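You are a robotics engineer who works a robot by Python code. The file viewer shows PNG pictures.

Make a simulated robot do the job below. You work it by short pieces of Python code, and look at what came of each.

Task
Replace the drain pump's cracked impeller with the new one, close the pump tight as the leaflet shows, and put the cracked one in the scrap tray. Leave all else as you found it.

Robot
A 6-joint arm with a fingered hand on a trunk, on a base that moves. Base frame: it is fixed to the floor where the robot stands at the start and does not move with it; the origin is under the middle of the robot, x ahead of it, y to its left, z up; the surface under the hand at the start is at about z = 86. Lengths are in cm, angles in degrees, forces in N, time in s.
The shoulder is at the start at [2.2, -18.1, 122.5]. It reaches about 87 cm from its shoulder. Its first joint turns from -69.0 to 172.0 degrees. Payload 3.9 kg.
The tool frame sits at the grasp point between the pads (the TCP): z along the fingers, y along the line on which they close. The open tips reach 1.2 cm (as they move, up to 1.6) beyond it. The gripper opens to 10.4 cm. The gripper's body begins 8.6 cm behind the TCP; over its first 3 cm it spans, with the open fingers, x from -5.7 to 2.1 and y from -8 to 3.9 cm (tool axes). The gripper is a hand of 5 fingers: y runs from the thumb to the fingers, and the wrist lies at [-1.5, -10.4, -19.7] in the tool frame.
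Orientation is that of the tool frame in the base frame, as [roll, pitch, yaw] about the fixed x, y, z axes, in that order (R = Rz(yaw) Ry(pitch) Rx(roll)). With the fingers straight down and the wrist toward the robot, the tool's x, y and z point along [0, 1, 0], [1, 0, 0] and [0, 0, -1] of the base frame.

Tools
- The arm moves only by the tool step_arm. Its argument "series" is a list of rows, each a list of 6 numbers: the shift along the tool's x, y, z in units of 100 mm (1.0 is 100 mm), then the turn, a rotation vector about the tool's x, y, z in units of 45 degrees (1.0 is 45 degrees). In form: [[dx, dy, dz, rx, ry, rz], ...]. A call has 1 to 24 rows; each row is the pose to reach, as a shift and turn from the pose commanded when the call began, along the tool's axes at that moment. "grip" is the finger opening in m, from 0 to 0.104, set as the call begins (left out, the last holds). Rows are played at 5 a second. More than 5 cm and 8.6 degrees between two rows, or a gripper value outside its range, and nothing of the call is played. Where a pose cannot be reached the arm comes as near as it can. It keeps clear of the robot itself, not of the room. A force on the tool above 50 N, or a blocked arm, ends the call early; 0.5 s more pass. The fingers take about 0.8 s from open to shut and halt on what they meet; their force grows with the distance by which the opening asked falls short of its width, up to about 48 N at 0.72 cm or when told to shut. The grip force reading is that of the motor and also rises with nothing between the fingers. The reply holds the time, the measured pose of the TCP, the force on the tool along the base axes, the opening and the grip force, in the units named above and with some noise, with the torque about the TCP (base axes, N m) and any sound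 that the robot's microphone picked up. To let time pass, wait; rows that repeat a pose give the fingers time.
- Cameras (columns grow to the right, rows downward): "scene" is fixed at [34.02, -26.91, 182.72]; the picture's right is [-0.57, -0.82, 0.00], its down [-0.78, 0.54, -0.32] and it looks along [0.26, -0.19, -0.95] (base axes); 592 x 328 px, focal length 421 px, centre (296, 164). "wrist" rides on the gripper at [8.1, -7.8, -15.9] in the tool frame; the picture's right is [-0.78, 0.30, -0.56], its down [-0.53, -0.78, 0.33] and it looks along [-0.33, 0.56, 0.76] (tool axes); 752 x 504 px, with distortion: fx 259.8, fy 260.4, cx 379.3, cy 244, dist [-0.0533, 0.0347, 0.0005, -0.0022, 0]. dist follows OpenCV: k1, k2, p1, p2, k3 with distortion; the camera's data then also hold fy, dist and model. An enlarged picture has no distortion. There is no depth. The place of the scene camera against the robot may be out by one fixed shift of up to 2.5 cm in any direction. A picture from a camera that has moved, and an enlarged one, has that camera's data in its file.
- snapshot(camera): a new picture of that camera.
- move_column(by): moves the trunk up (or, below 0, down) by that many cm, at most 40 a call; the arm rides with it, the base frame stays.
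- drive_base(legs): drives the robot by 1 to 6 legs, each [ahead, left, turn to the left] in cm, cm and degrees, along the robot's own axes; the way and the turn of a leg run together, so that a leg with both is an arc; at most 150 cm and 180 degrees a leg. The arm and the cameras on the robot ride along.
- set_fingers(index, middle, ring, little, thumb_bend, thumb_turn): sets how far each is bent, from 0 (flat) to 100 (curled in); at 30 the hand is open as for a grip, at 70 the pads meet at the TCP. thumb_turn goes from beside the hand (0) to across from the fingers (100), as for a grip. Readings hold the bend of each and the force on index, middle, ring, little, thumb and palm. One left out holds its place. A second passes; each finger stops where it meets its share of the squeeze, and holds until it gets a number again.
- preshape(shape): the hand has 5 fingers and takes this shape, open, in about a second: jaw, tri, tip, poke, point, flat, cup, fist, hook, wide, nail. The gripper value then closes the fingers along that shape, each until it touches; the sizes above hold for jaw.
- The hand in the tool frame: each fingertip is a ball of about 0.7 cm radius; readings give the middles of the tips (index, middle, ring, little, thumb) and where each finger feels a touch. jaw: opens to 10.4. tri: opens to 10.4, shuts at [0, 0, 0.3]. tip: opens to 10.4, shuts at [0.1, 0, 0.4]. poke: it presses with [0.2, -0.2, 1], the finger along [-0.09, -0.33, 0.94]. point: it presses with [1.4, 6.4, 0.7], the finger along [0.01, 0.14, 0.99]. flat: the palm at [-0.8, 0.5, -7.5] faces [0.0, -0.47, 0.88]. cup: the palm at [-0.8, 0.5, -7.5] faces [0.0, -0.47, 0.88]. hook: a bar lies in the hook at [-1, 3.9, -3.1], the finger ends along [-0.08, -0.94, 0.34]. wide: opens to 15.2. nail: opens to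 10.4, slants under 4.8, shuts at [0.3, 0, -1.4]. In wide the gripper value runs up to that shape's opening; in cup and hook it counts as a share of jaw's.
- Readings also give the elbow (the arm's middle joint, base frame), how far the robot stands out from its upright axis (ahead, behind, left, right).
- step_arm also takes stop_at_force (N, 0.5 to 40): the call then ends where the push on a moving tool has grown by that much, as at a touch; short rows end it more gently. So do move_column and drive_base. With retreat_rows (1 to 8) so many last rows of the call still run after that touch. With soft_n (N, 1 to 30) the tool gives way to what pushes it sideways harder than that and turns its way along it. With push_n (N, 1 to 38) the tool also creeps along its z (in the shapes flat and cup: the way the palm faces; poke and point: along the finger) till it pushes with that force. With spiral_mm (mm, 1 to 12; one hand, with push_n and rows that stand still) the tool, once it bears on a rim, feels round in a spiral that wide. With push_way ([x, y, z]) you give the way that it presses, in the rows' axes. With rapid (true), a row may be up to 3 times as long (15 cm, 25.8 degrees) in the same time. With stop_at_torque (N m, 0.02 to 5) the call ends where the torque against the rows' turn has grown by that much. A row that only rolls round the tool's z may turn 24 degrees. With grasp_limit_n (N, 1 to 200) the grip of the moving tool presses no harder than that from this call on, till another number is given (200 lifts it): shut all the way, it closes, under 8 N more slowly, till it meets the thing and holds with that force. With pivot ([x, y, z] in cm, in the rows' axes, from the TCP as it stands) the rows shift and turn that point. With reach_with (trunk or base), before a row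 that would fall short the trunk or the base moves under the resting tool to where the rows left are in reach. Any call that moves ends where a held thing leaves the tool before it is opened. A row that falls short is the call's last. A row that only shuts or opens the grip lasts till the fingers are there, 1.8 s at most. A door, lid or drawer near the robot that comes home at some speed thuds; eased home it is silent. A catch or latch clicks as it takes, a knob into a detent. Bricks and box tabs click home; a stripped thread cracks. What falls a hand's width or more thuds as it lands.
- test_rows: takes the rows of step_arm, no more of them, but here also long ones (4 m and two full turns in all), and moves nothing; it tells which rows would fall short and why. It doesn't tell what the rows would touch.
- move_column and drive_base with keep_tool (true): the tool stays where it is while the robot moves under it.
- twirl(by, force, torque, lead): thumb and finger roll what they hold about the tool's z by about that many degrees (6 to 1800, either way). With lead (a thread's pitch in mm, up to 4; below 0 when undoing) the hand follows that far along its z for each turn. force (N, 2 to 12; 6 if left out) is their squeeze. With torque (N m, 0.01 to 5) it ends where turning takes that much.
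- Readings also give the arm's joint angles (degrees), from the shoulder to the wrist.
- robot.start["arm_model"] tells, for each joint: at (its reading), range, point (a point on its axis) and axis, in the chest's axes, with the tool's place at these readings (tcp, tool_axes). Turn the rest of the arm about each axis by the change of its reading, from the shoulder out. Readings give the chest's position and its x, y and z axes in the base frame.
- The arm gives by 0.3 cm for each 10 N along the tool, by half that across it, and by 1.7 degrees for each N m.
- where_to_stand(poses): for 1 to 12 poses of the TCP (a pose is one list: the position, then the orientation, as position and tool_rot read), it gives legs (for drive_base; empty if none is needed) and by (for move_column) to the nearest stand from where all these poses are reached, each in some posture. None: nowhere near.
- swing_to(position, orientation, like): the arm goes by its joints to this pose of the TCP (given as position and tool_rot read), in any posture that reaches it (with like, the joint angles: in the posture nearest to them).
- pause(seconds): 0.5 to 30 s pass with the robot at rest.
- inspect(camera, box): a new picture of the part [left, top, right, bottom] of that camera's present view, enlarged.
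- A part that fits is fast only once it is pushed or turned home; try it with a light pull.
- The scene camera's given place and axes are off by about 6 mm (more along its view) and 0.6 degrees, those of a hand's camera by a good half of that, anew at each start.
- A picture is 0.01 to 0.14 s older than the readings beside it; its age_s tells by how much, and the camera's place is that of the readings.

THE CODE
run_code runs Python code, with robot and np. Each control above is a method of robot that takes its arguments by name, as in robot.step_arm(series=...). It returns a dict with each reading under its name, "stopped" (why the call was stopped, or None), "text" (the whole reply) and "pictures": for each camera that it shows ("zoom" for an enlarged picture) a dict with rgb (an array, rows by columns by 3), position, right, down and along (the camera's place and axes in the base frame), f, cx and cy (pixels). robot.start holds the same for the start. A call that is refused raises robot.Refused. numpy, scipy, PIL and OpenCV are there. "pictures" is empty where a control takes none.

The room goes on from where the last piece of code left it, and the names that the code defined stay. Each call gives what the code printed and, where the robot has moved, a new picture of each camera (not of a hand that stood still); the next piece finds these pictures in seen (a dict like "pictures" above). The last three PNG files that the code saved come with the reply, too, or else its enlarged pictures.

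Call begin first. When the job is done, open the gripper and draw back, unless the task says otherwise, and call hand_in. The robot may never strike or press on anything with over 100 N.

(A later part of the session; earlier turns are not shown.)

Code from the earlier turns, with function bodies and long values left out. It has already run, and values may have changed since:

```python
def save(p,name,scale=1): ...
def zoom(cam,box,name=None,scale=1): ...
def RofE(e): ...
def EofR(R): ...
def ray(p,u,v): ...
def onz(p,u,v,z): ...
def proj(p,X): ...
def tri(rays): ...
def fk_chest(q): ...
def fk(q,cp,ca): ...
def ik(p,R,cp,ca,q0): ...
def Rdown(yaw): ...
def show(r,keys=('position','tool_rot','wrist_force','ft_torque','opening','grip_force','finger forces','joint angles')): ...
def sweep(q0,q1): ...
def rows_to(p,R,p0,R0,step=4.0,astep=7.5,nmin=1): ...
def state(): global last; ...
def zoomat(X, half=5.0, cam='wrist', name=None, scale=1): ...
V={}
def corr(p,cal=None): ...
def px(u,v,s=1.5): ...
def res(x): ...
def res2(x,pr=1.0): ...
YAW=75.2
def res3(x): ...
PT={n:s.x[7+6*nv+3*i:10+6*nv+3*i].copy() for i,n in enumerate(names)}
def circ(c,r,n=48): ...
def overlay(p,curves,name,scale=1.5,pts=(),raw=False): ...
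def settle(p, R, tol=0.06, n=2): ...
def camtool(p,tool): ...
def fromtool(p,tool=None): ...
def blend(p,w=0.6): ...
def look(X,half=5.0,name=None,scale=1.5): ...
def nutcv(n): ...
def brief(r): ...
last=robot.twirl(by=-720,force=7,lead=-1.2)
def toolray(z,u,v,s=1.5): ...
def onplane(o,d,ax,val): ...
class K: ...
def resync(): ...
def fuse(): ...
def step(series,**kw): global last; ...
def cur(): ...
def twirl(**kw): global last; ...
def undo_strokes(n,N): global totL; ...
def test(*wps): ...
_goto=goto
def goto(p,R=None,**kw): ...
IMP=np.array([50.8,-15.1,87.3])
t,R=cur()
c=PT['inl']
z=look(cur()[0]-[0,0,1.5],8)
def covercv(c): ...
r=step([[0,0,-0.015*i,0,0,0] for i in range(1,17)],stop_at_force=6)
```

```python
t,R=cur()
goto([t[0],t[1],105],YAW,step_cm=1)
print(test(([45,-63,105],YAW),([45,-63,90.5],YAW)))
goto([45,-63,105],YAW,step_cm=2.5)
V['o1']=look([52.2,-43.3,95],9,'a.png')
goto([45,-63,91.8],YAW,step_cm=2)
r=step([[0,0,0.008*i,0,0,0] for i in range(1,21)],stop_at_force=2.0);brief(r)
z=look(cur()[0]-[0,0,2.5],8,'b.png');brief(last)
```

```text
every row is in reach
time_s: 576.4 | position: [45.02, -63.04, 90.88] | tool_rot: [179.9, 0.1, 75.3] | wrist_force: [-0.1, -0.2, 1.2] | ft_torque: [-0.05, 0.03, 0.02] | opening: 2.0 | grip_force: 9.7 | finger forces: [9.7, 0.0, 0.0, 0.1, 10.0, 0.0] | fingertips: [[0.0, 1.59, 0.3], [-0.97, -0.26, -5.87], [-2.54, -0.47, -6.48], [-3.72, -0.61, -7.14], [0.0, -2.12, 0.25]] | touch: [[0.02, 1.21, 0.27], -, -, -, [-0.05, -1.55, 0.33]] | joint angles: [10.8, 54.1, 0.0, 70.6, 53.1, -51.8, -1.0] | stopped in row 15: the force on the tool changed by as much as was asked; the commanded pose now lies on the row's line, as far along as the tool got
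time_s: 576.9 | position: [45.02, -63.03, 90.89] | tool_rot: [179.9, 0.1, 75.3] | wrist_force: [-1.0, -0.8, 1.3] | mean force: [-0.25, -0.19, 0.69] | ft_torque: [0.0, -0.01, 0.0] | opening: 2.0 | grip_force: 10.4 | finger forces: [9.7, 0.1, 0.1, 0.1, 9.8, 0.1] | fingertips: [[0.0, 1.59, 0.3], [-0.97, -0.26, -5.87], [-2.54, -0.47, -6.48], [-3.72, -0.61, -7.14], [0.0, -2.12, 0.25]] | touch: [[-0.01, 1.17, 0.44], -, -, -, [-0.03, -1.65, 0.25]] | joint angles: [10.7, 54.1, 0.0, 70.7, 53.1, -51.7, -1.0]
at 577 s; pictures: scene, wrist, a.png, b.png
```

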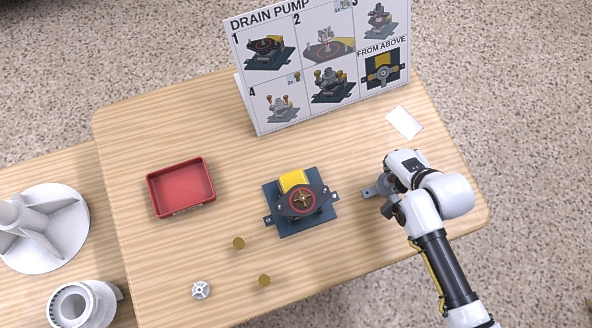

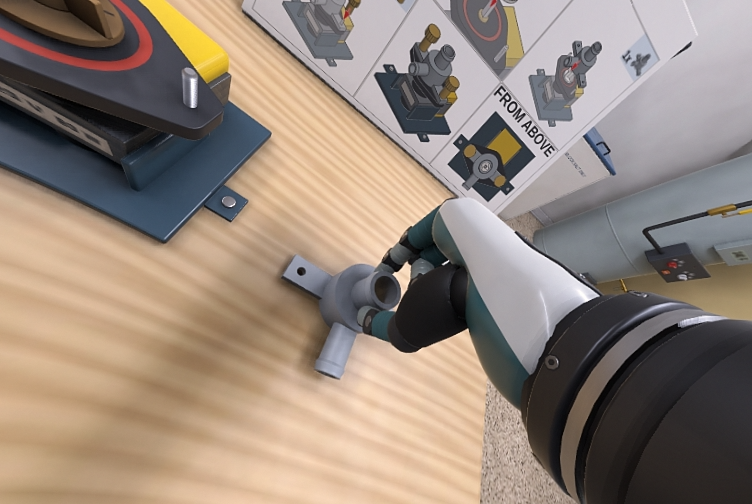

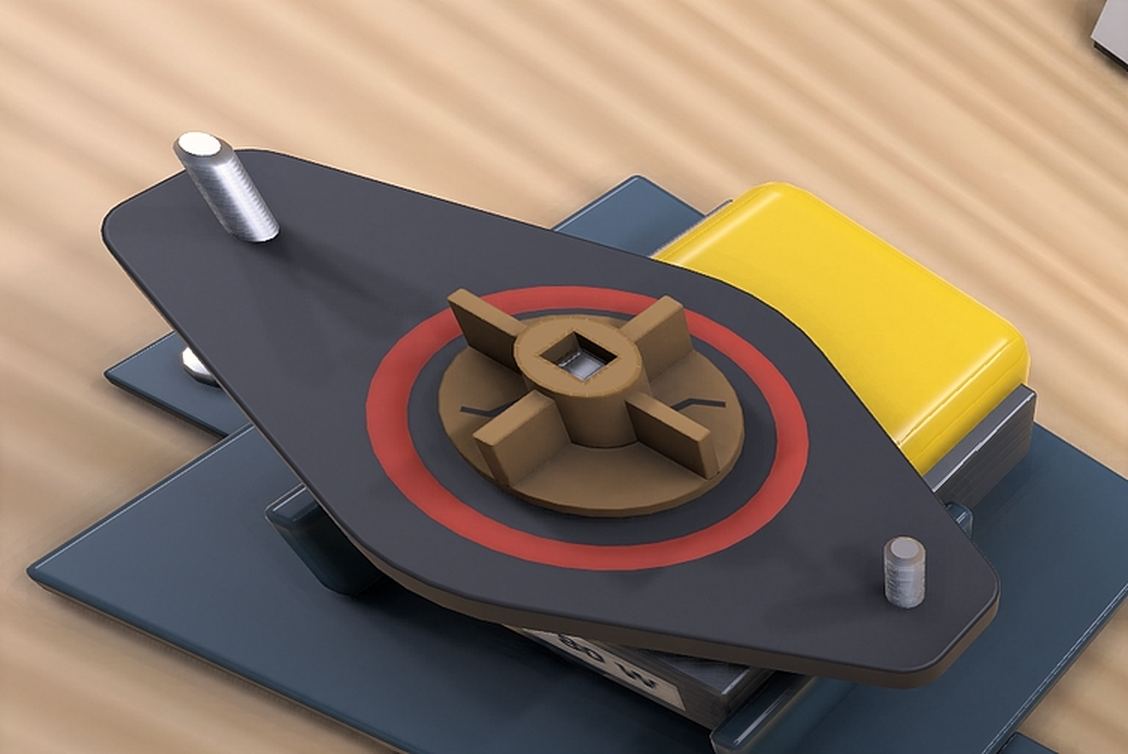

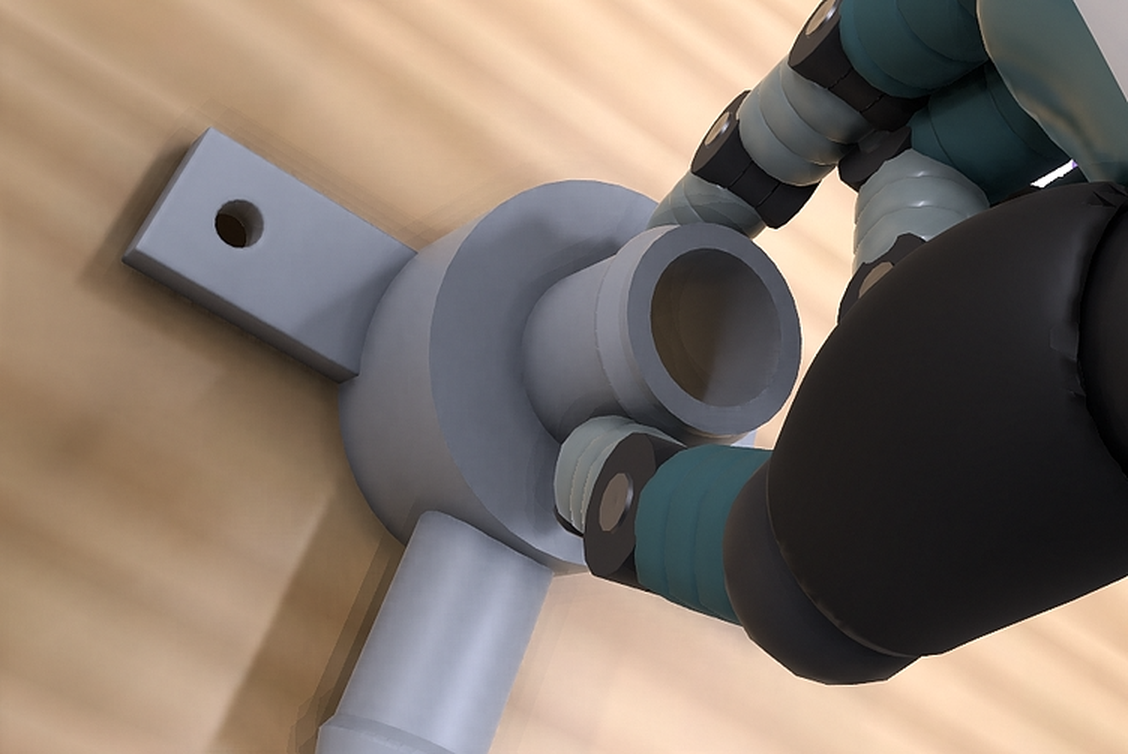

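```python
r=step([[0]*6]*5,grip=0.046)
V['cv3']=look(cur()[0]-[0,0,2.5],8)
COVER_PK=cur();print(COVER_PK[0],EofR(COVER_PK[1]))
goto(COVER_PK[0]+[0,0,5],YAW,step_cm=1)
goto([45,-63,104],YAW)
C=np.array([52.21,-43.3,95.5])
goto([54,-54,102],YAW);V['o2']=look(C,9,'a.png')
goto([52,-43.3,101],YAW);V['o3']=look(C,7.5,'b.png')
goto([52,-43.3,101],120);V['o4']=look(C,7.5,'c.png')
```

```text
[ 45.02 -63.04  90.88] [179.9   0.1  75.3]
at 588 s; pictures: scene, wrist, a.png, b.png, c.png
```

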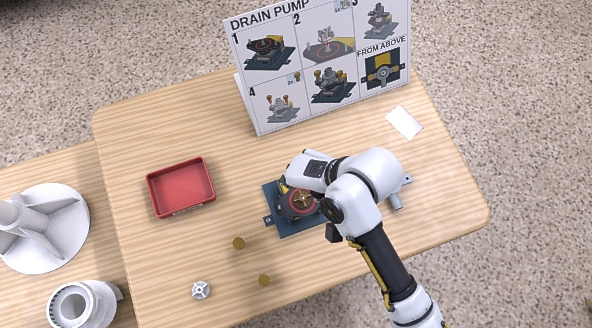

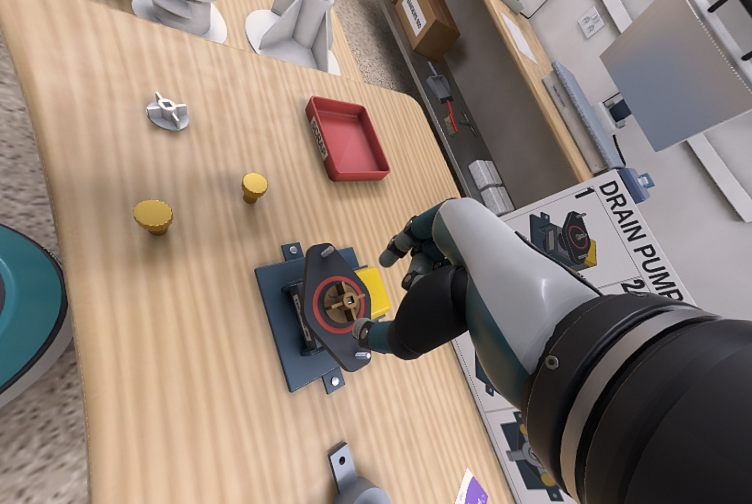

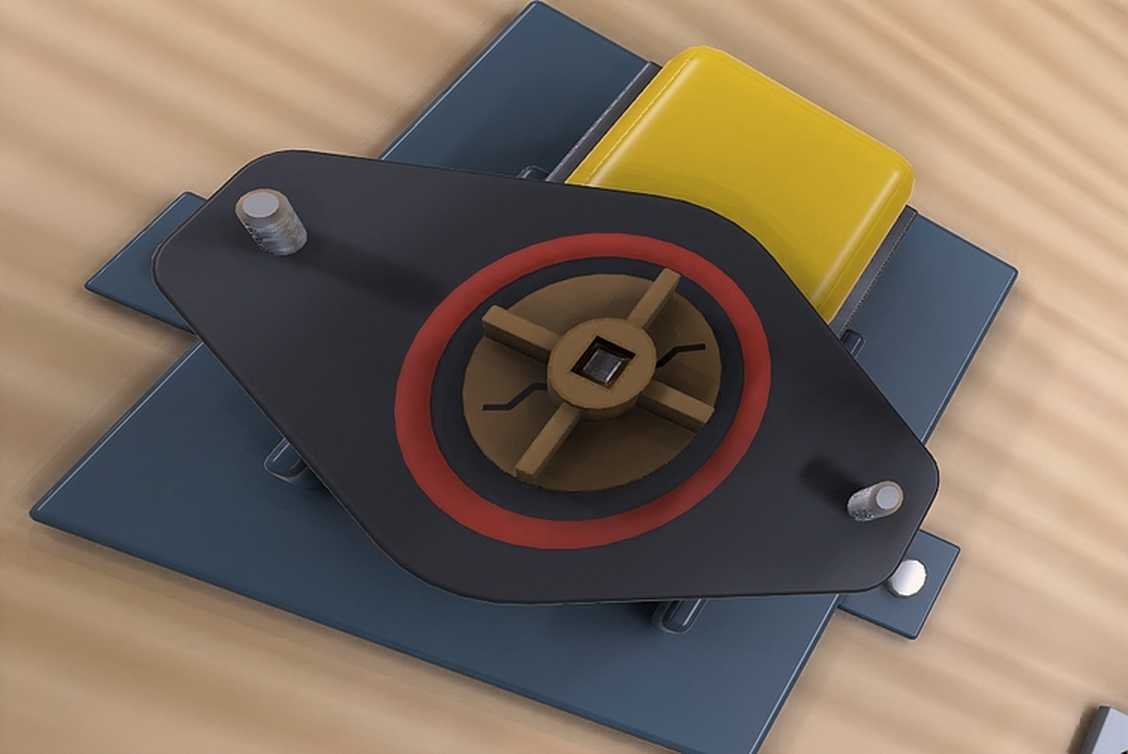

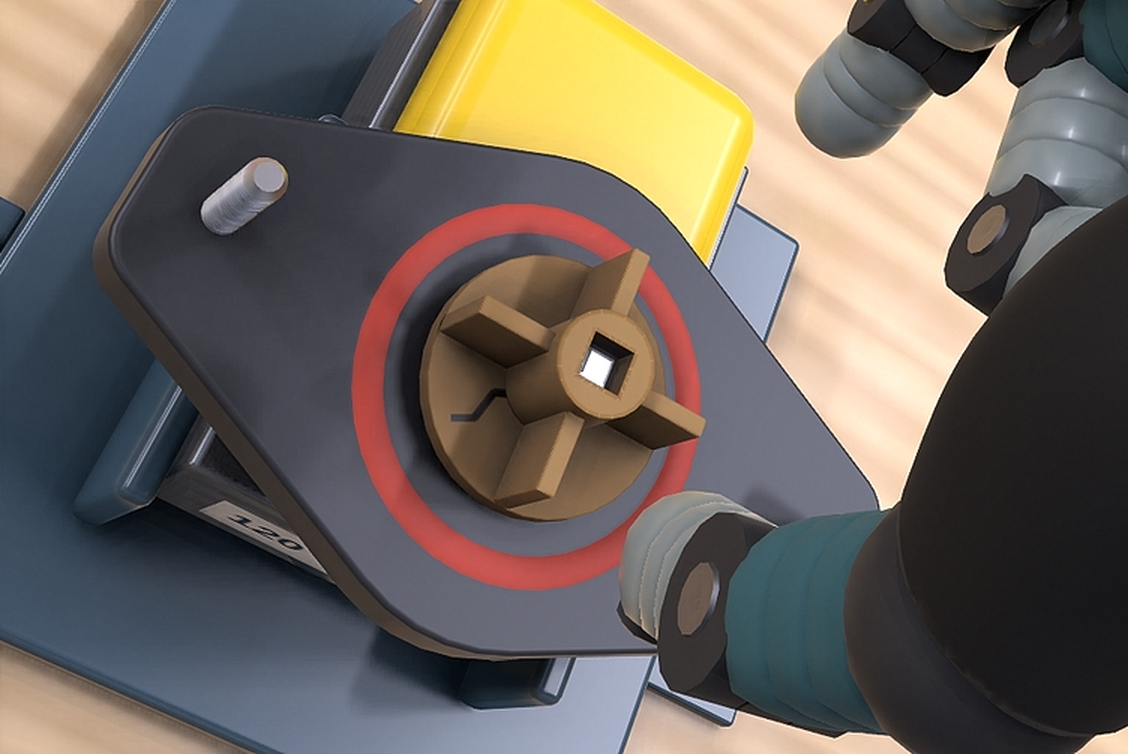

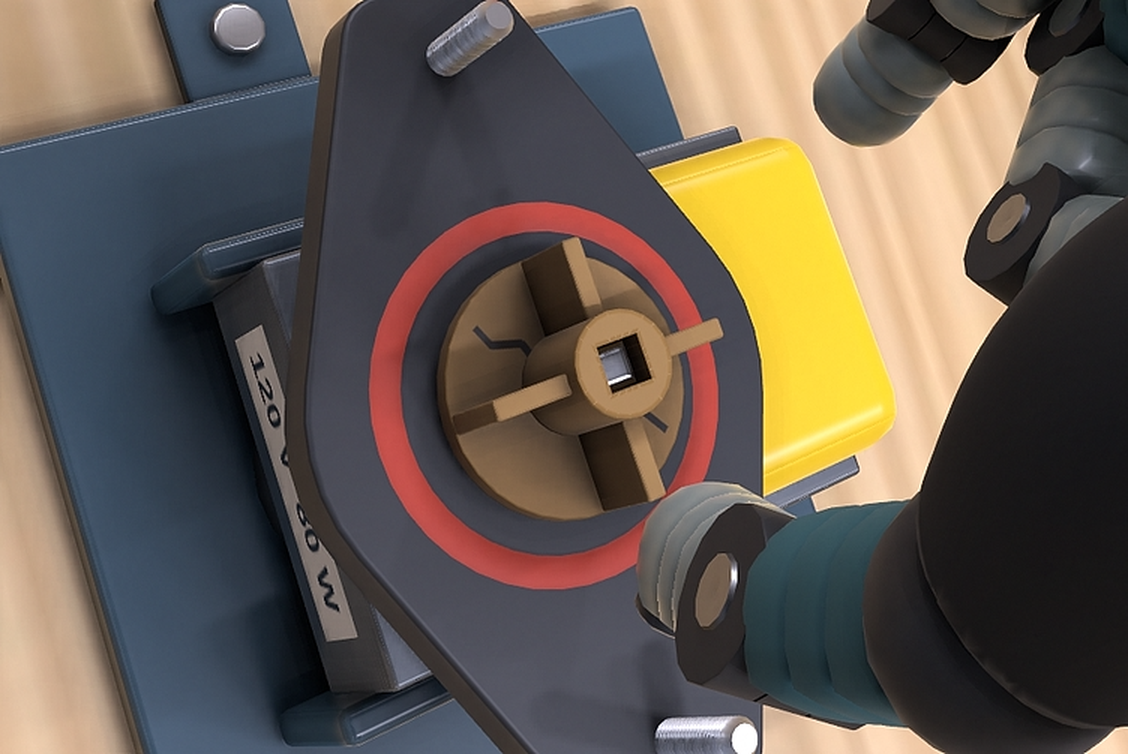

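```python
def T(**kw): return tri([ray(corr(V[k]),*px(*uv)) for k,uv in kw.items()])
print('hub',T(o1=(578,355),o2=(602,363),o3=(606,363),o4=(625,364)))
print('shaft',T(o2=(601,365),o3=(597,367),o4=(618,367)))
print('studL',T(o1=(200,144),o2=(260,205),o3=(268,177),o4=(499,17),studL=(608,355),cv1=(246,223)))
print('studR',T(o1=(904,548),o2=(888,496),o4=(743,738),h1=(381,461)))
vL=T(o1=(456,293),o2=(488,314),o3=(483,304),o4=(571,240));print('vaneL',vL)
vB=T(o1=(675,300),o2=(672,271),o3=(641,252),o4=(720,328));print('vaneB',vB)
vF=T(o1=(483,440),o2=(524,472),o3=(543,494),o4=(498,410));print('vaneF',vF)
vR=T(o1=(705,435),o2=(710,416),o3=(701,427),o4=(655,497));print('vaneR',vR)
d=vB[0]-vF[0];print(np.degrees(np.arctan2(d[1],d[0])),np.linalg.norm(d));d=vL[0]-vR[0];print(np.degrees(np.arctan2(d[1],d[0]))-90,np.linalg.norm(d))
print('ring',T(o1=(588,420),o2=(584,389),o3=(527,396),o4=(544,394)))
print('new hub',T(i1=(560,423),i2=(577,407)))
for k,pts in dict(i1=[(560,423),(637,235),(487,647),(294,399),(803,458)],i2=[(577,407),(668,158),(489,684),(254,380),(880,438)]).items():
    P=[onz(corr(V[k]),*px(*uv),zz) for uv,zz in zip(pts,[88.1]+[87.8]*4)];print(np.array(P))
    d=P[1]-P[2];d2=P[3]-P[4];print(np.degrees(np.arctan2(d[1],d[0])),np.degrees(np.arctan2(d2[1],d2[0]))-90,np.linalg.norm(d))
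```

```text
hub (array([ 52.14, -43.33,  96.37]), [0.033, 0.085, 0.055, 0.047])
shaft (array([ 52.13, -43.32,  96.14]), [0.068, 0.06, 0.072])
studL (array([ 53.52, -38.3 ,  96.03]), [0.057, 0.088, 0.021, 0.08, 0.078, 0.032])
studR (array([ 50.89, -48.32,  96.06]), [0.016, 0.121, 0.028, 0.122])
vaneL (array([ 52.62, -41.56,  96.04]), [0.046, 0.094, 0.052, 0.047])
vaneB (array([ 53.95, -43.81,  95.99]), [0.042, 0.078, 0.047, 0.041])
vaneF (array([ 50.36, -42.86,  96.03]), [0.034, 0.094, 0.061, 0.073])
vaneR (array([ 51.69, -45.12,  95.98]), [0.051, 0.097, 0.046, 0.027])
-14.804878416882076 3.714526328460513
-14.569515503432541 3.6825609070351373
ring (array([ 51.99, -43.2 ,  94.3 ]), [0.106, 0.077, 0.093, 0.111])
new hub (array([ 50.13, -14.69,  87.67]), [0.002, 0.002])
[[ 50.06 -14.73  88.1 ]
 [ 51.91 -14.63  87.8 ]
 [ 48.2  -14.91  87.8 ]
 [ 49.91 -12.91  87.8 ]
 [ 50.2  -16.61  87.8 ]]
4.3237153020437145 4.431792786892757 3.7197969310559547
[[ 50.08 -14.72  88.1 ]
 [ 51.96 -14.59  87.8 ]
 [ 48.23 -14.88  87.8 ]
 [ 49.96 -12.87  87.8 ]
 [ 50.23 -16.59  87.8 ]]
4.522585559385242 4.213119280291124 3.7362421723702663
at 588 s; pictures: none, as the robot has not moved
```

```python
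HUB=np.array([52.17,-43.32,96.37]);SL=np.array([53.53,-38.29,96.04]);SR=np.array([50.87,-48.34,96.04])
PY=-14.75; IY=PY+135
step([[0]*6]*2,grip=0.027)
goto(np.r_[HUB[:2],98.5],IY)
goto(np.r_[HUB[:2],96.2],IY,step_cm=0.4,stop_at_force=3);brief(last)
def sq(c,a,ang):
    return np.array([np.array(c)+a*np.sqrt(2)*np.array([np.cos(np.radians(ang+45+90*i)),np.sin(np.radians(ang+45+90*i)),0]) for i in range(5)])
def impcv(c,ang):
    u=np.array([np.cos(np.radians(ang)),np.sin(np.radians(ang)),0]);v=np.array([-u[1],u[0],0]);b=c-[0,0,0.35]
    return [circ(c,0.8),sq(c,0.33,ang),[b-1.87*u,b+1.87*u],[b-1.87*v,b+1.87*v],circ(c-[0,0,1.6],1.9)]
z=look(cur()[0]-[0,0,0.5],4);V['og0']=z;overlay(z,impcv(HUB,PY),'a.png')
r=step([[0]*6]*7,grip=0.0,grasp_limit_n=9);brief(r)
z=look(cur()[0]-[0,0,0.5],4);V['og1']=z;overlay(z,impcv(HUB,PY),'b.png')
```

```text
time_s: 592.7 | position: [52.22, -43.1, 96.33] | tool_rot: [-179.8, -0.2, 120.2] | wrist_force: [0.4, 0.2, -0.2] | mean force: [-0.17, -0.06, -0.26] | ft_torque: [0.05, -0.02, 0.0] | opening: 2.48 | grip_force: 0.0 | finger forces: [0.0, 0.0, 0.0, 0.0, 0.0, 0.0] | fingertips: [[-0.02, 2.11, 0.36], [-0.78, -0.41, -4.69], [-2.48, -0.72, -5.46], [-3.54, -0.87, -6.2], [0.04, -2.15, 0.33]] | joint angles: [25.4, 39.9, 0.0, 83.3, 58.6, -79.1, -33.1]
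time_s: 595.7 | position: [52.19, -43.08, 96.35] | tool_rot: [-179.8, -0.3, 120.2] | wrist_force: [-0.7, 0.7, 0.2] | mean force: [-0.67, 0.11, 0.11] | ft_torque: [0.0, -0.02, 0.01] | opening: 0.87 | grip_force: 8.9 | finger forces: [8.9, 0.0, 0.0, 0.0, 9.3, 0.1] | fingertips: [[0.03, 1.07, 0.34], [-0.8, -0.2, -5.85], [-2.57, -0.52, -6.52], [-3.65, -0.46, -7.08], [-0.02, -1.33, 0.36]] | touch: [[-0.04, 0.68, 0.41], -, -, -, [-0.01, -0.79, 0.29]] | joint angles: [25.4, 39.9, 0.0, 83.3, 58.6, -79.1, -33.1]
at 596 s; pictures: scene, wrist, a.png, b.png
```

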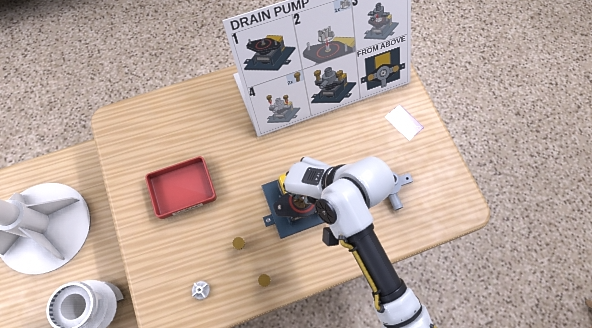

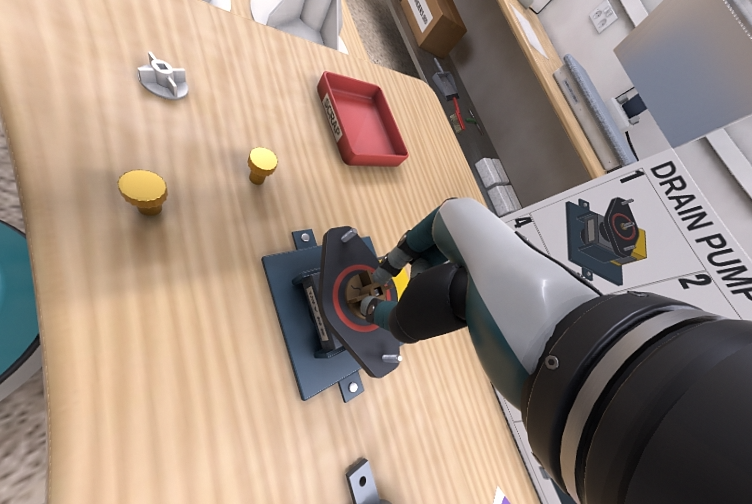

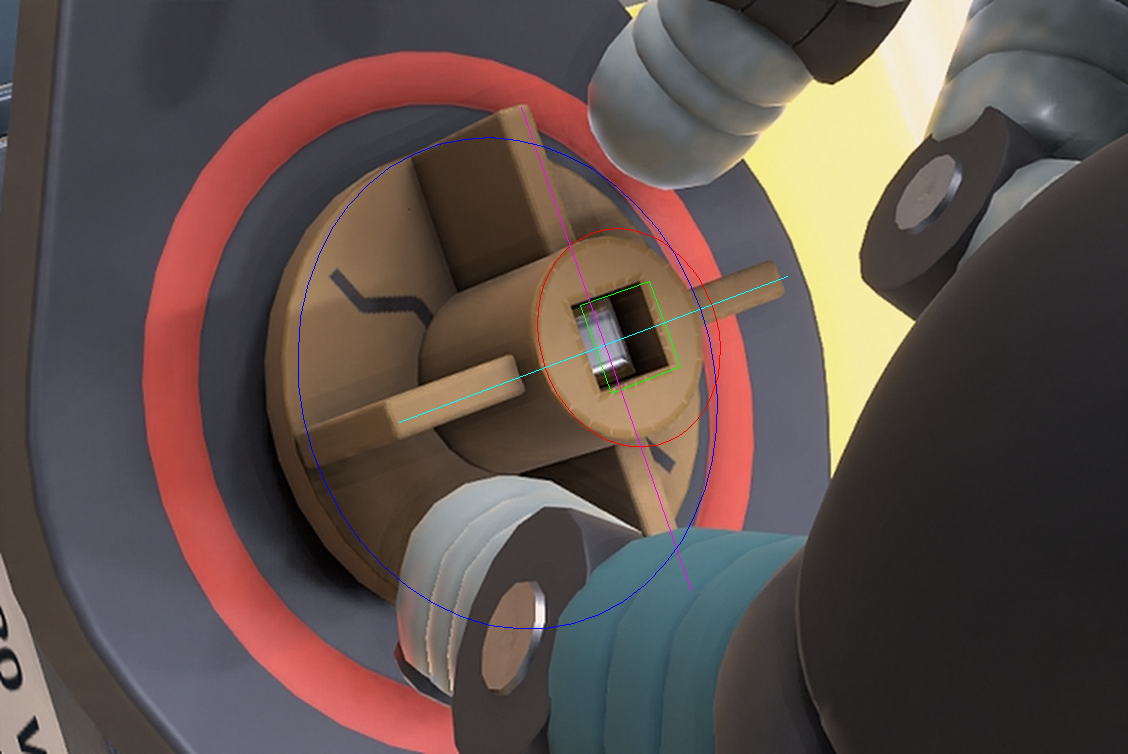

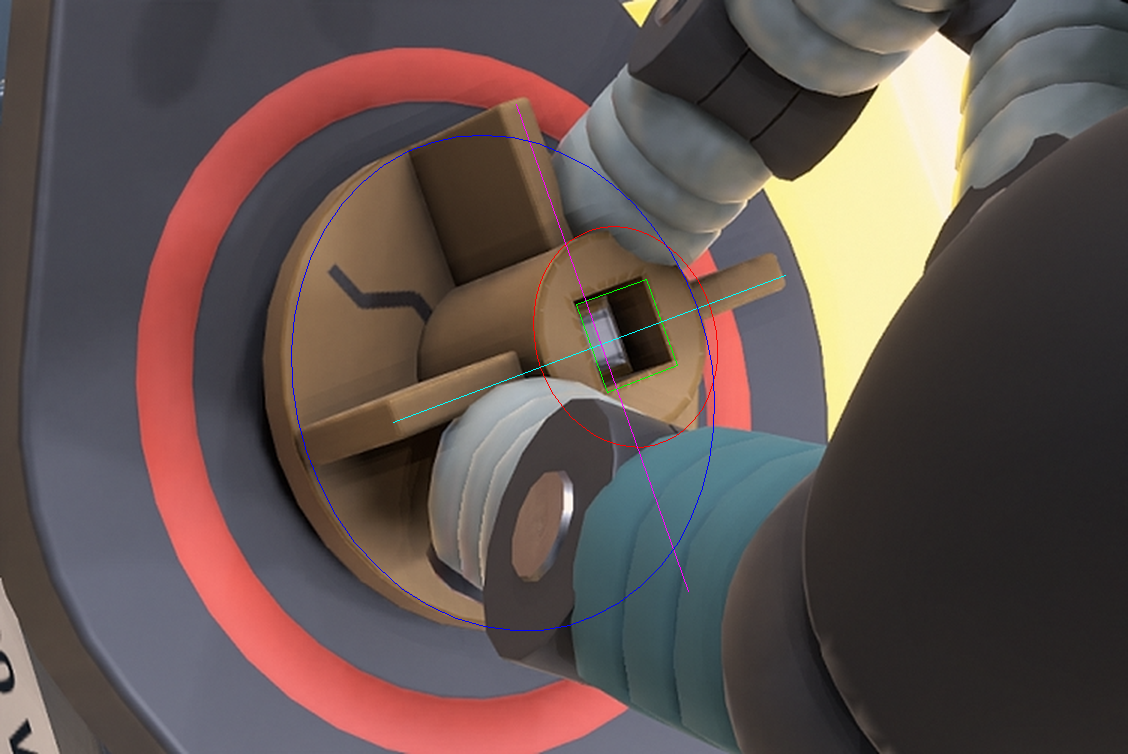

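```python
OLD_T=cur()
for i in range(4):
    r=step([[0,0,-0.005*k,0,0,0] for k in (1,2,2,2)]);print(r['position'],r.get('mean force'),r['opening'],r['finger forces'],r['stopped'])
z=look(cur()[0]-[0,0,0.5],4,'a.png');brief(last)
```

```text
[52.23, -43.19, 96.4] [-1.11, 0.44, -0.11] 0.94 [8.4, 0.0, 0.1, 0.0, 9.7, 0.0] None
[52.19, -43.19, 96.57] [-0.9, 0.27, -0.16] 0.94 [8.7, 0.0, 0.1, 0.0, 9.4, 0.1] None
[52.18, -43.21, 96.54] [-0.29, 0.21, -0.26] 0.94 [9.1, 0.1, 0.1, 0.0, 8.9, 0.0] None
[52.13, -43.1, 96.76] [-0.57, -0.67, -0.4] 0.91 [8.6, 0.0, 0.1, 0.0, 9.2, 0.0] None
time_s: 600.3 | position: [52.13, -43.09, 96.76] | tool_rot: [-179.8, -0.2, 120.2] | wrist_force: [0.2, -0.5, 0.2] | mean force: [-0.23, -0.78, -0.46] | ft_torque: [0.01, -0.02, 0.01] | opening: 0.91 | grip_force: 9.0 | finger forces: [8.6, 0.0, 0.0, 0.1, 9.2, 0.0] | fingertips: [[0.03, 1.07, 0.34], [-0.8, -0.2, -5.85], [-2.55, -0.42, -6.47], [-3.65, -0.46, -7.08], [-0.02, -1.33, 0.36]] | touch: [[-0.01, 0.73, 0.44], -, -, -, [-0.11, -0.81, 0.34]] | joint angles: [25.4, 40.2, 0.0, 84.0, 58.7, -79.5, -32.5]
at 600 s; pictures: scene, wrist, a.png
```

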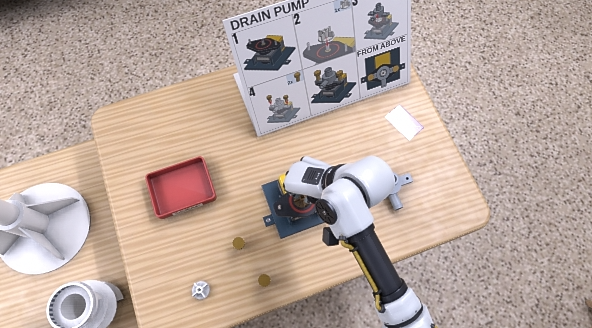

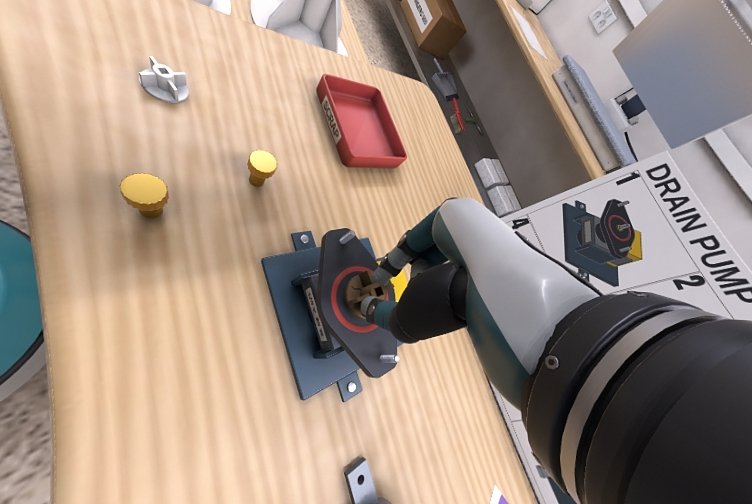

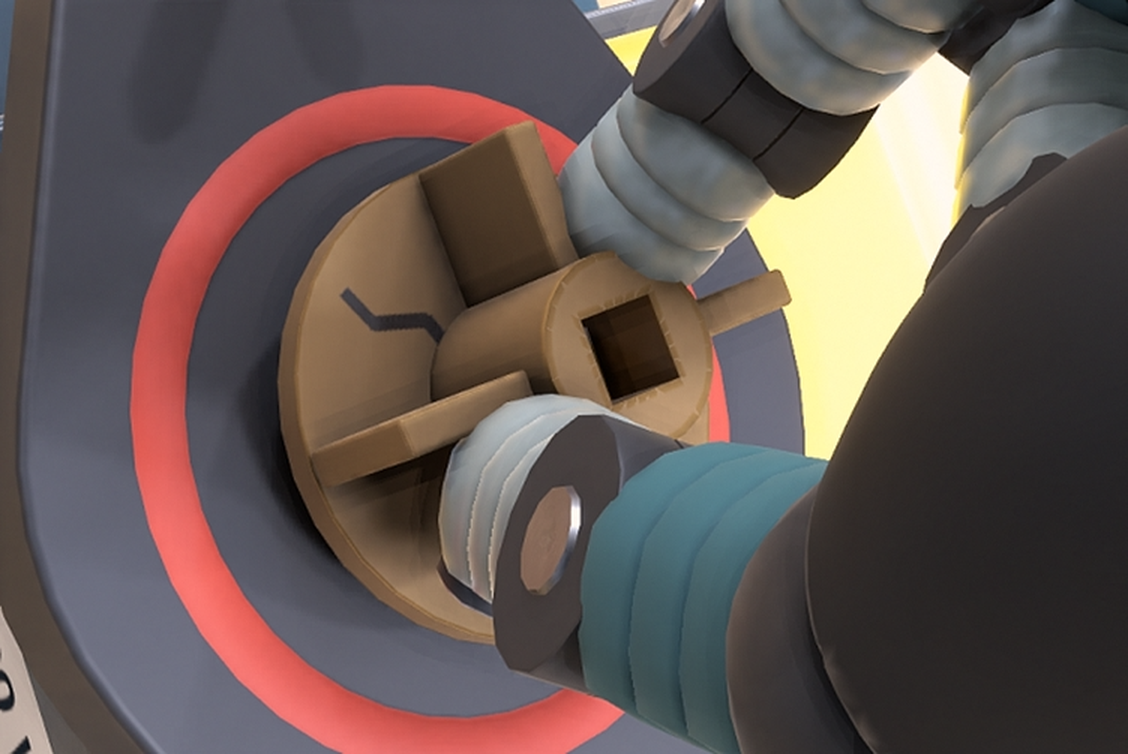

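```python
r=step([[0,0,-0.02*i,0,0,0] for i in range(1,13)],stop_at_force=5);brief(r)
V['oh']=look(cur()[0]-[0,0,1.5],5,'a.png')
goto([52.2,-43.3,103],IY)
V['sh1']=look(HUB-[0,0,1],4,'b.png')
V['tr1']=look([72,-23,87.5],12)
goto([60,-30,102],90)
V['tr2']=look([72,-23,87.5],12)
im=np.hstack([V['tr1']['rgb'],V['tr2']['rgb']]);save(im,'c.png')
```

```text
time_s: 603.1 | position: [52.17, -43.24, 99.12] | tool_rot: [-179.9, -0.2, 120.2] | wrist_force: [-0.1, -0.2, -0.3] | ft_torque: [0.03, 0.0, 0.02] | opening: 0.9 | grip_force: 8.9 | finger forces: [9.2, 0.0, 0.0, 0.1, 9.0, 0.0] | fingertips: [[0.03, 1.07, 0.34], [-0.81, -0.27, -5.91], [-2.55, -0.42, -6.47], [-3.65, -0.46, -7.08], [0.08, -1.31, 0.31]] | touch: [[0.0, 0.75, 0.44], -, -, -, [-0.02, -0.86, 0.27]] | joint angles: [26.7, 41.6, 0.0, 85.9, 59.7, -81.8, -30.4]
at 608 s; pictures: scene, wrist, a.png, b.png, c.png
```

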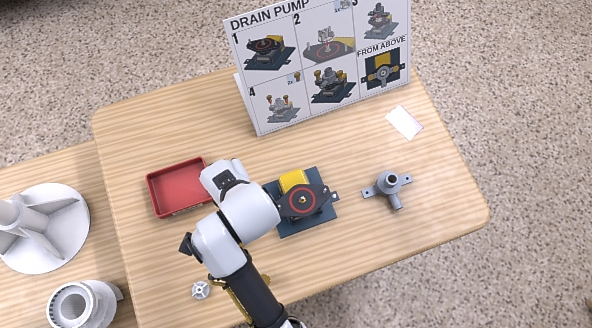

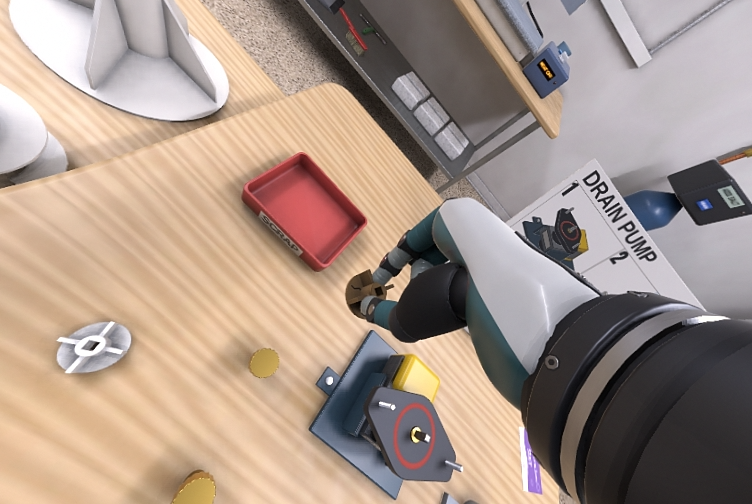

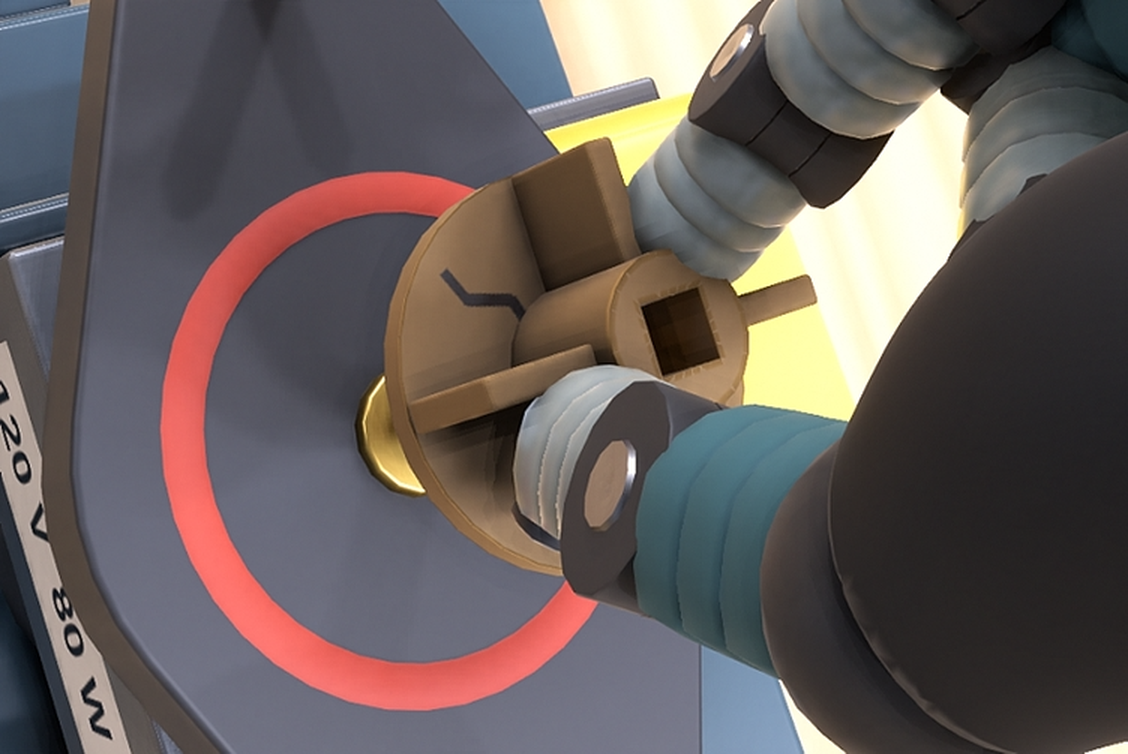

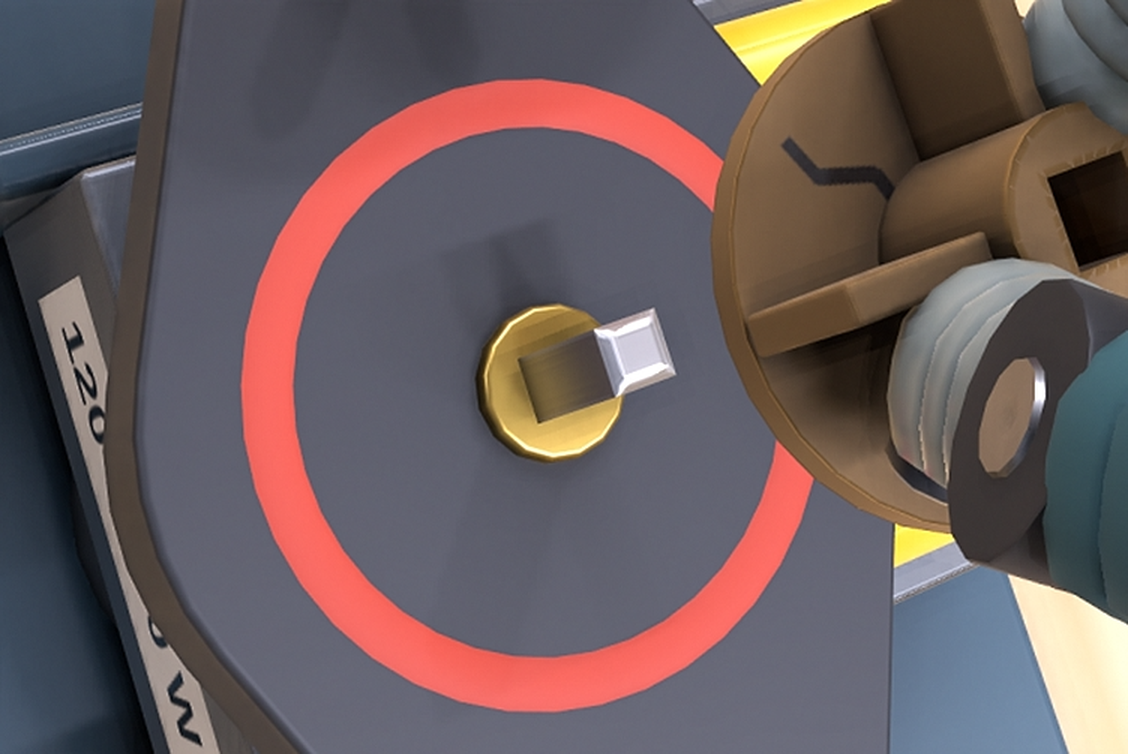

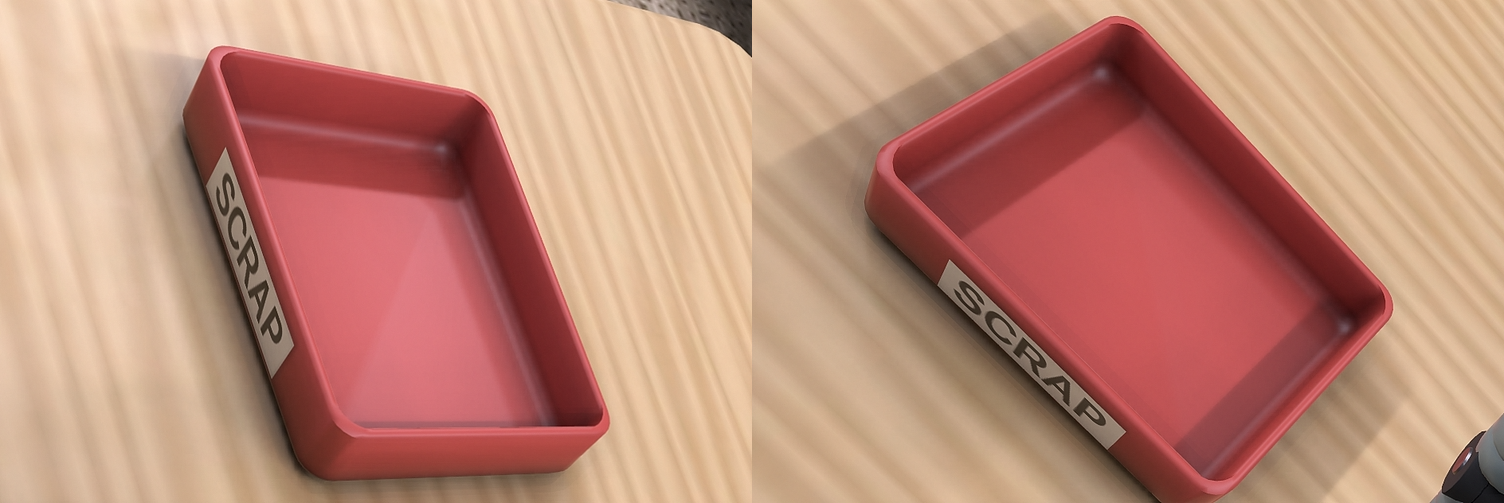

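```python
TC=[]
for a,b in zip([(218,48),(482,93),(609,427),(338,434)],[(128,155),(372,15),(642,305),(458,492)]):
    X,e=tri([ray(corr(V['tr1']),*a),ray(corr(V['tr2']),*b)]);print(X,e);TC.append(X)
TC=np.array(TC);print(TC.mean(0))
print('shaft top',onz(corr(V['sh1']),*px(638,351),96.15),'bush',onz(corr(V['sh1']),*px(553,381),94.55))
P=np.array([onz(corr(V['sh1']),*px(*uv),96.05) for uv in ((595,329),(655,308),(676,374),(616,397))]);print(P)
for i in range(4):
    d=P[(i+1)%4]-P[i];print(np.degrees(np.arctan2(d[1],d[0]))%90-90,np.linalg.norm(d))
c=TC.mean(0)
for yaw in (72,80,90):
    print(yaw,test(([c[0],c[1],95],yaw),([c[0],c[1],88.3],yaw)))
```

```text
[ 69.02 -15.51  89.22] [0.033, 0.033]
[ 78.53 -18.18  89.48] [0.034, 0.034]
[ 75.17 -31.03  89.37] [0.033, 0.033]
[ 65.49 -28.24  88.79] [0.024, 0.024]
[ 72.05 -23.24  89.21]
shaft top [ 52.18 -43.24  96.15] bush [ 52.12 -43.22  94.55]
[[ 52.   -42.89  96.05]
 [ 52.57 -43.04  96.05]
 [ 52.42 -43.61  96.05]
 [ 51.84 -43.46  96.05]]
-15.076768996024555 0.5905940786202176
-15.311840188627585 0.5840099361831231
-14.386297637922752 0.5939489161507019
-15.629950781406848 0.5911900792393086
72 would fall short: row 2 (row 2: the arm is stretched; short by 3.4 cm and 0.0 degrees; the last pose is in reach with the trunk moved by -15.0 cm; with reach_with the robot looks for a place from which the rows are in reach)
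80 would fall short: row 2 (row 2: the arm is stretched; short by 3.0 cm and 0.0 degrees; the last pose is in reach with the trunk moved by -15.0 cm; with reach_with the robot looks for a place from which the rows are in reach)
90 would fall short: row 2 (row 2: the arm is stretched; short by 3.4 cm and 0.0 degrees; the last pose is in reach with the trunk moved by -15.0 cm; with reach_with the robot looks for a place from which the rows are in reach)
at 608 s; pictures: scene, wrist
```

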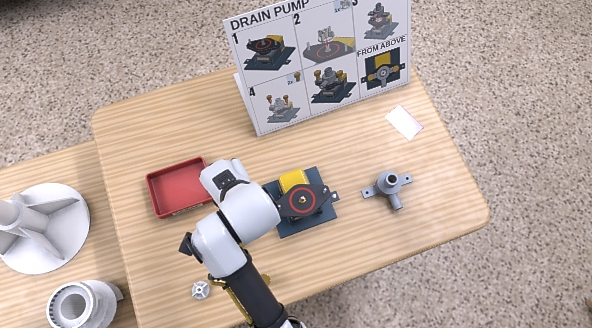

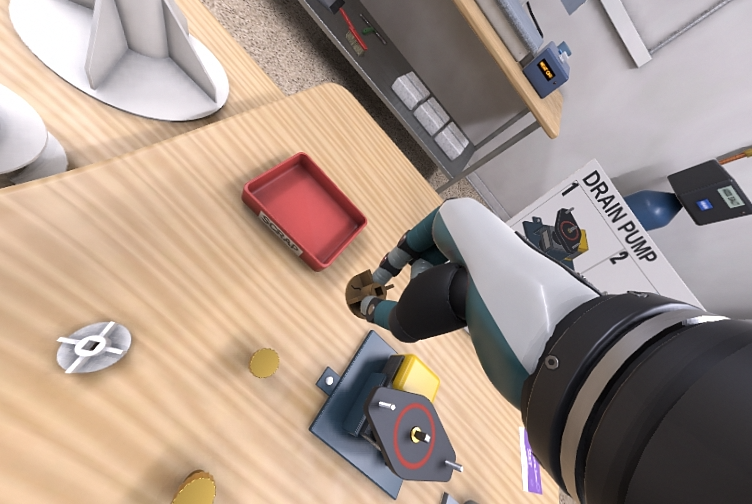

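```python
last=robot.move_column(by=-10,keep_tool=True);resync();print(last['text'])
for x in (72,71):
  for yaw in (75,85):
    print(x,yaw,test(([x,-23,95],yaw),([x,-23,88.2],yaw)))
```

```text
time_s: 610.1
position: [59.86, -29.81, 102.17]
tool_rot: [-179.9, -0.3, 90.0]
wrist_force: [0.5, 0.2, 0.0]
ft_torque: [-0.03, 0.02, 0.01]
opening: 0.9
grip_force: 9.1
shape: tip
bend: [66.0, 100.0, 100.0, 100.0, 67.0, 100.0]
finger forces: [9.0, 0.0, 0.0, 0.0, 9.0, 0.1]
fingertips: [[0.03, 1.07, 0.34], [-0.81, -0.27, -5.91], [-2.55, -0.42, -6.47], [-3.65, -0.46, -7.08], [0.07, -1.27, 0.26]]
touch: [[-0.11, 0.76, 0.34], -, -, -, [0.04, -0.82, 0.31]]
joint angles: [47.6, 11.7, 0.0, 94.8, 12.0, -102.4, 1.2]
elbow: [27.28, -24.94, 100.84]
trunk travel left (down, up): [-32.2, 13.6]
robot x, y, heading: [0.25, -0.06, -0.2]
stands out: [64.2, 28.4, 28.4, 36.1]
chest position: [-1.47, -0.23, 121.97]
chest axes: [[0.9987, 0.0001, -0.0506], [0.0, 1.0, 0.0025], [0.0506, -0.0025, 0.9987]]
72 75 every row is in reach
72 85 every row is in reach
71 75 every row is in reach
71 85 every row is in reach
at 610 s; pictures: scene, wrist
```

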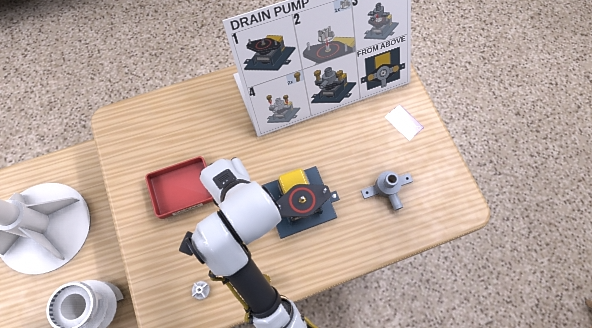

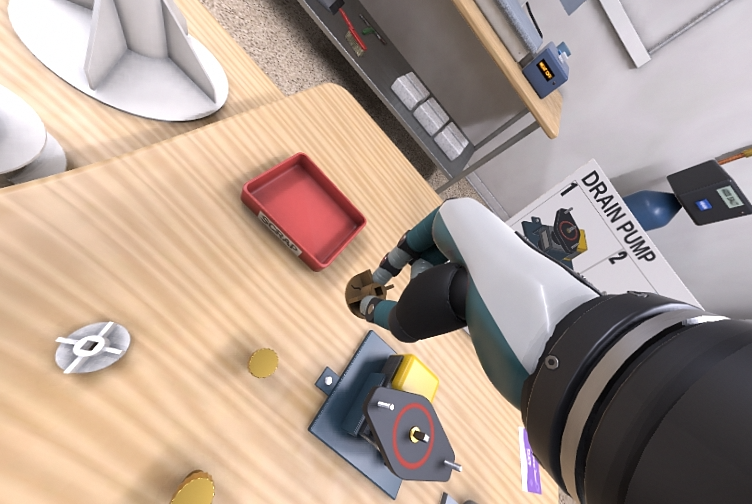

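```python
goto([72,-23,98],76);goto([72,-23,89.4],76,step_cm=1.5,stop_at_force=3);brief(last)
if not last['stopped']:
    r=step([[0,0,0.01*i,0,0,0] for i in range(1,19)],stop_at_force=2.0);brief(r)
z=look(cur()[0],7,'a.png');brief(last)
```

```text
time_s: 615.9 | position: [72.07, -22.95, 89.33] | tool_rot: [179.8, 0.4, 76.1] | wrist_force: [0.7, -0.8, 1.0] | mean force: [0.08, 0.33, -0.17] | ft_torque: [-0.01, -0.01, 0.02] | opening: 0.9 | grip_force: 8.7 | finger forces: [8.8, 0.0, 0.1, 0.1, 8.8, 0.1] | fingertips: [[0.03, 1.07, 0.34], [-0.81, -0.27, -5.91], [-2.55, -0.42, -6.47], [-3.65, -0.46, -7.08], [0.07, -1.27, 0.26]] | touch: [[0.07, 0.7, 0.4], -, -, -, [0.0, -0.77, 0.37]] | joint angles: [57.6, -2.6, 0.0, 46.4, -12.4, -65.4, 17.0]
time_s: 618.8 | position: [72.08, -23.14, 88.51] | tool_rot: [179.8, 0.4, 76.1] | wrist_force: [0.1, 0.5, 1.4] | ft_torque: [0.03, 0.0, -0.02] | opening: 0.91 | grip_force: 9.4 | finger forces: [9.2, 0.0, 0.0, 0.1, 9.1, 0.0] | fingertips: [[0.03, 1.07, 0.34], [-0.81, -0.27, -5.91], [-2.55, -0.42, -6.47], [-3.65, -0.46, -7.08], [0.01, -1.29, 0.33]] | touch: [[-0.02, 0.7, 0.42], -, -, -, [0.05, -0.82, 0.25]] | joint angles: [57.4, -2.4, 0.0, 45.3, -12.3, -64.1, 17.1] | stopped in row 12: the force on the tool changed by as much as was asked; the commanded pose now lies on the row's line, as far along as the tool got
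time_s: 619.3 | position: [72.08, -23.13, 88.51] | tool_rot: [179.8, 0.4, 76.1] | wrist_force: [0.0, 0.1, 1.3] | mean force: [0.22, -0.26, 1.23] | ft_torque: [-0.01, -0.02, -0.02] | opening: 0.91 | grip_force: 8.7 | finger forces: [9.1, 0.1, 0.1, 0.0, 8.9, 0.0] | fingertips: [[0.03, 1.07, 0.34], [-0.81, -0.27, -5.91], [-2.55, -0.42, -6.47], [-3.65, -0.46, -7.08], [0.01, -1.29, 0.33]] | touch: [[-0.02, 0.67, 0.29], -, -, -, [0.03, -0.79, 0.28]] | joint angles: [57.4, -2.5, 0.0, 45.3, -12.3, -64.1, 17.1]
at 619 s; pictures: scene, wrist, a.png
```

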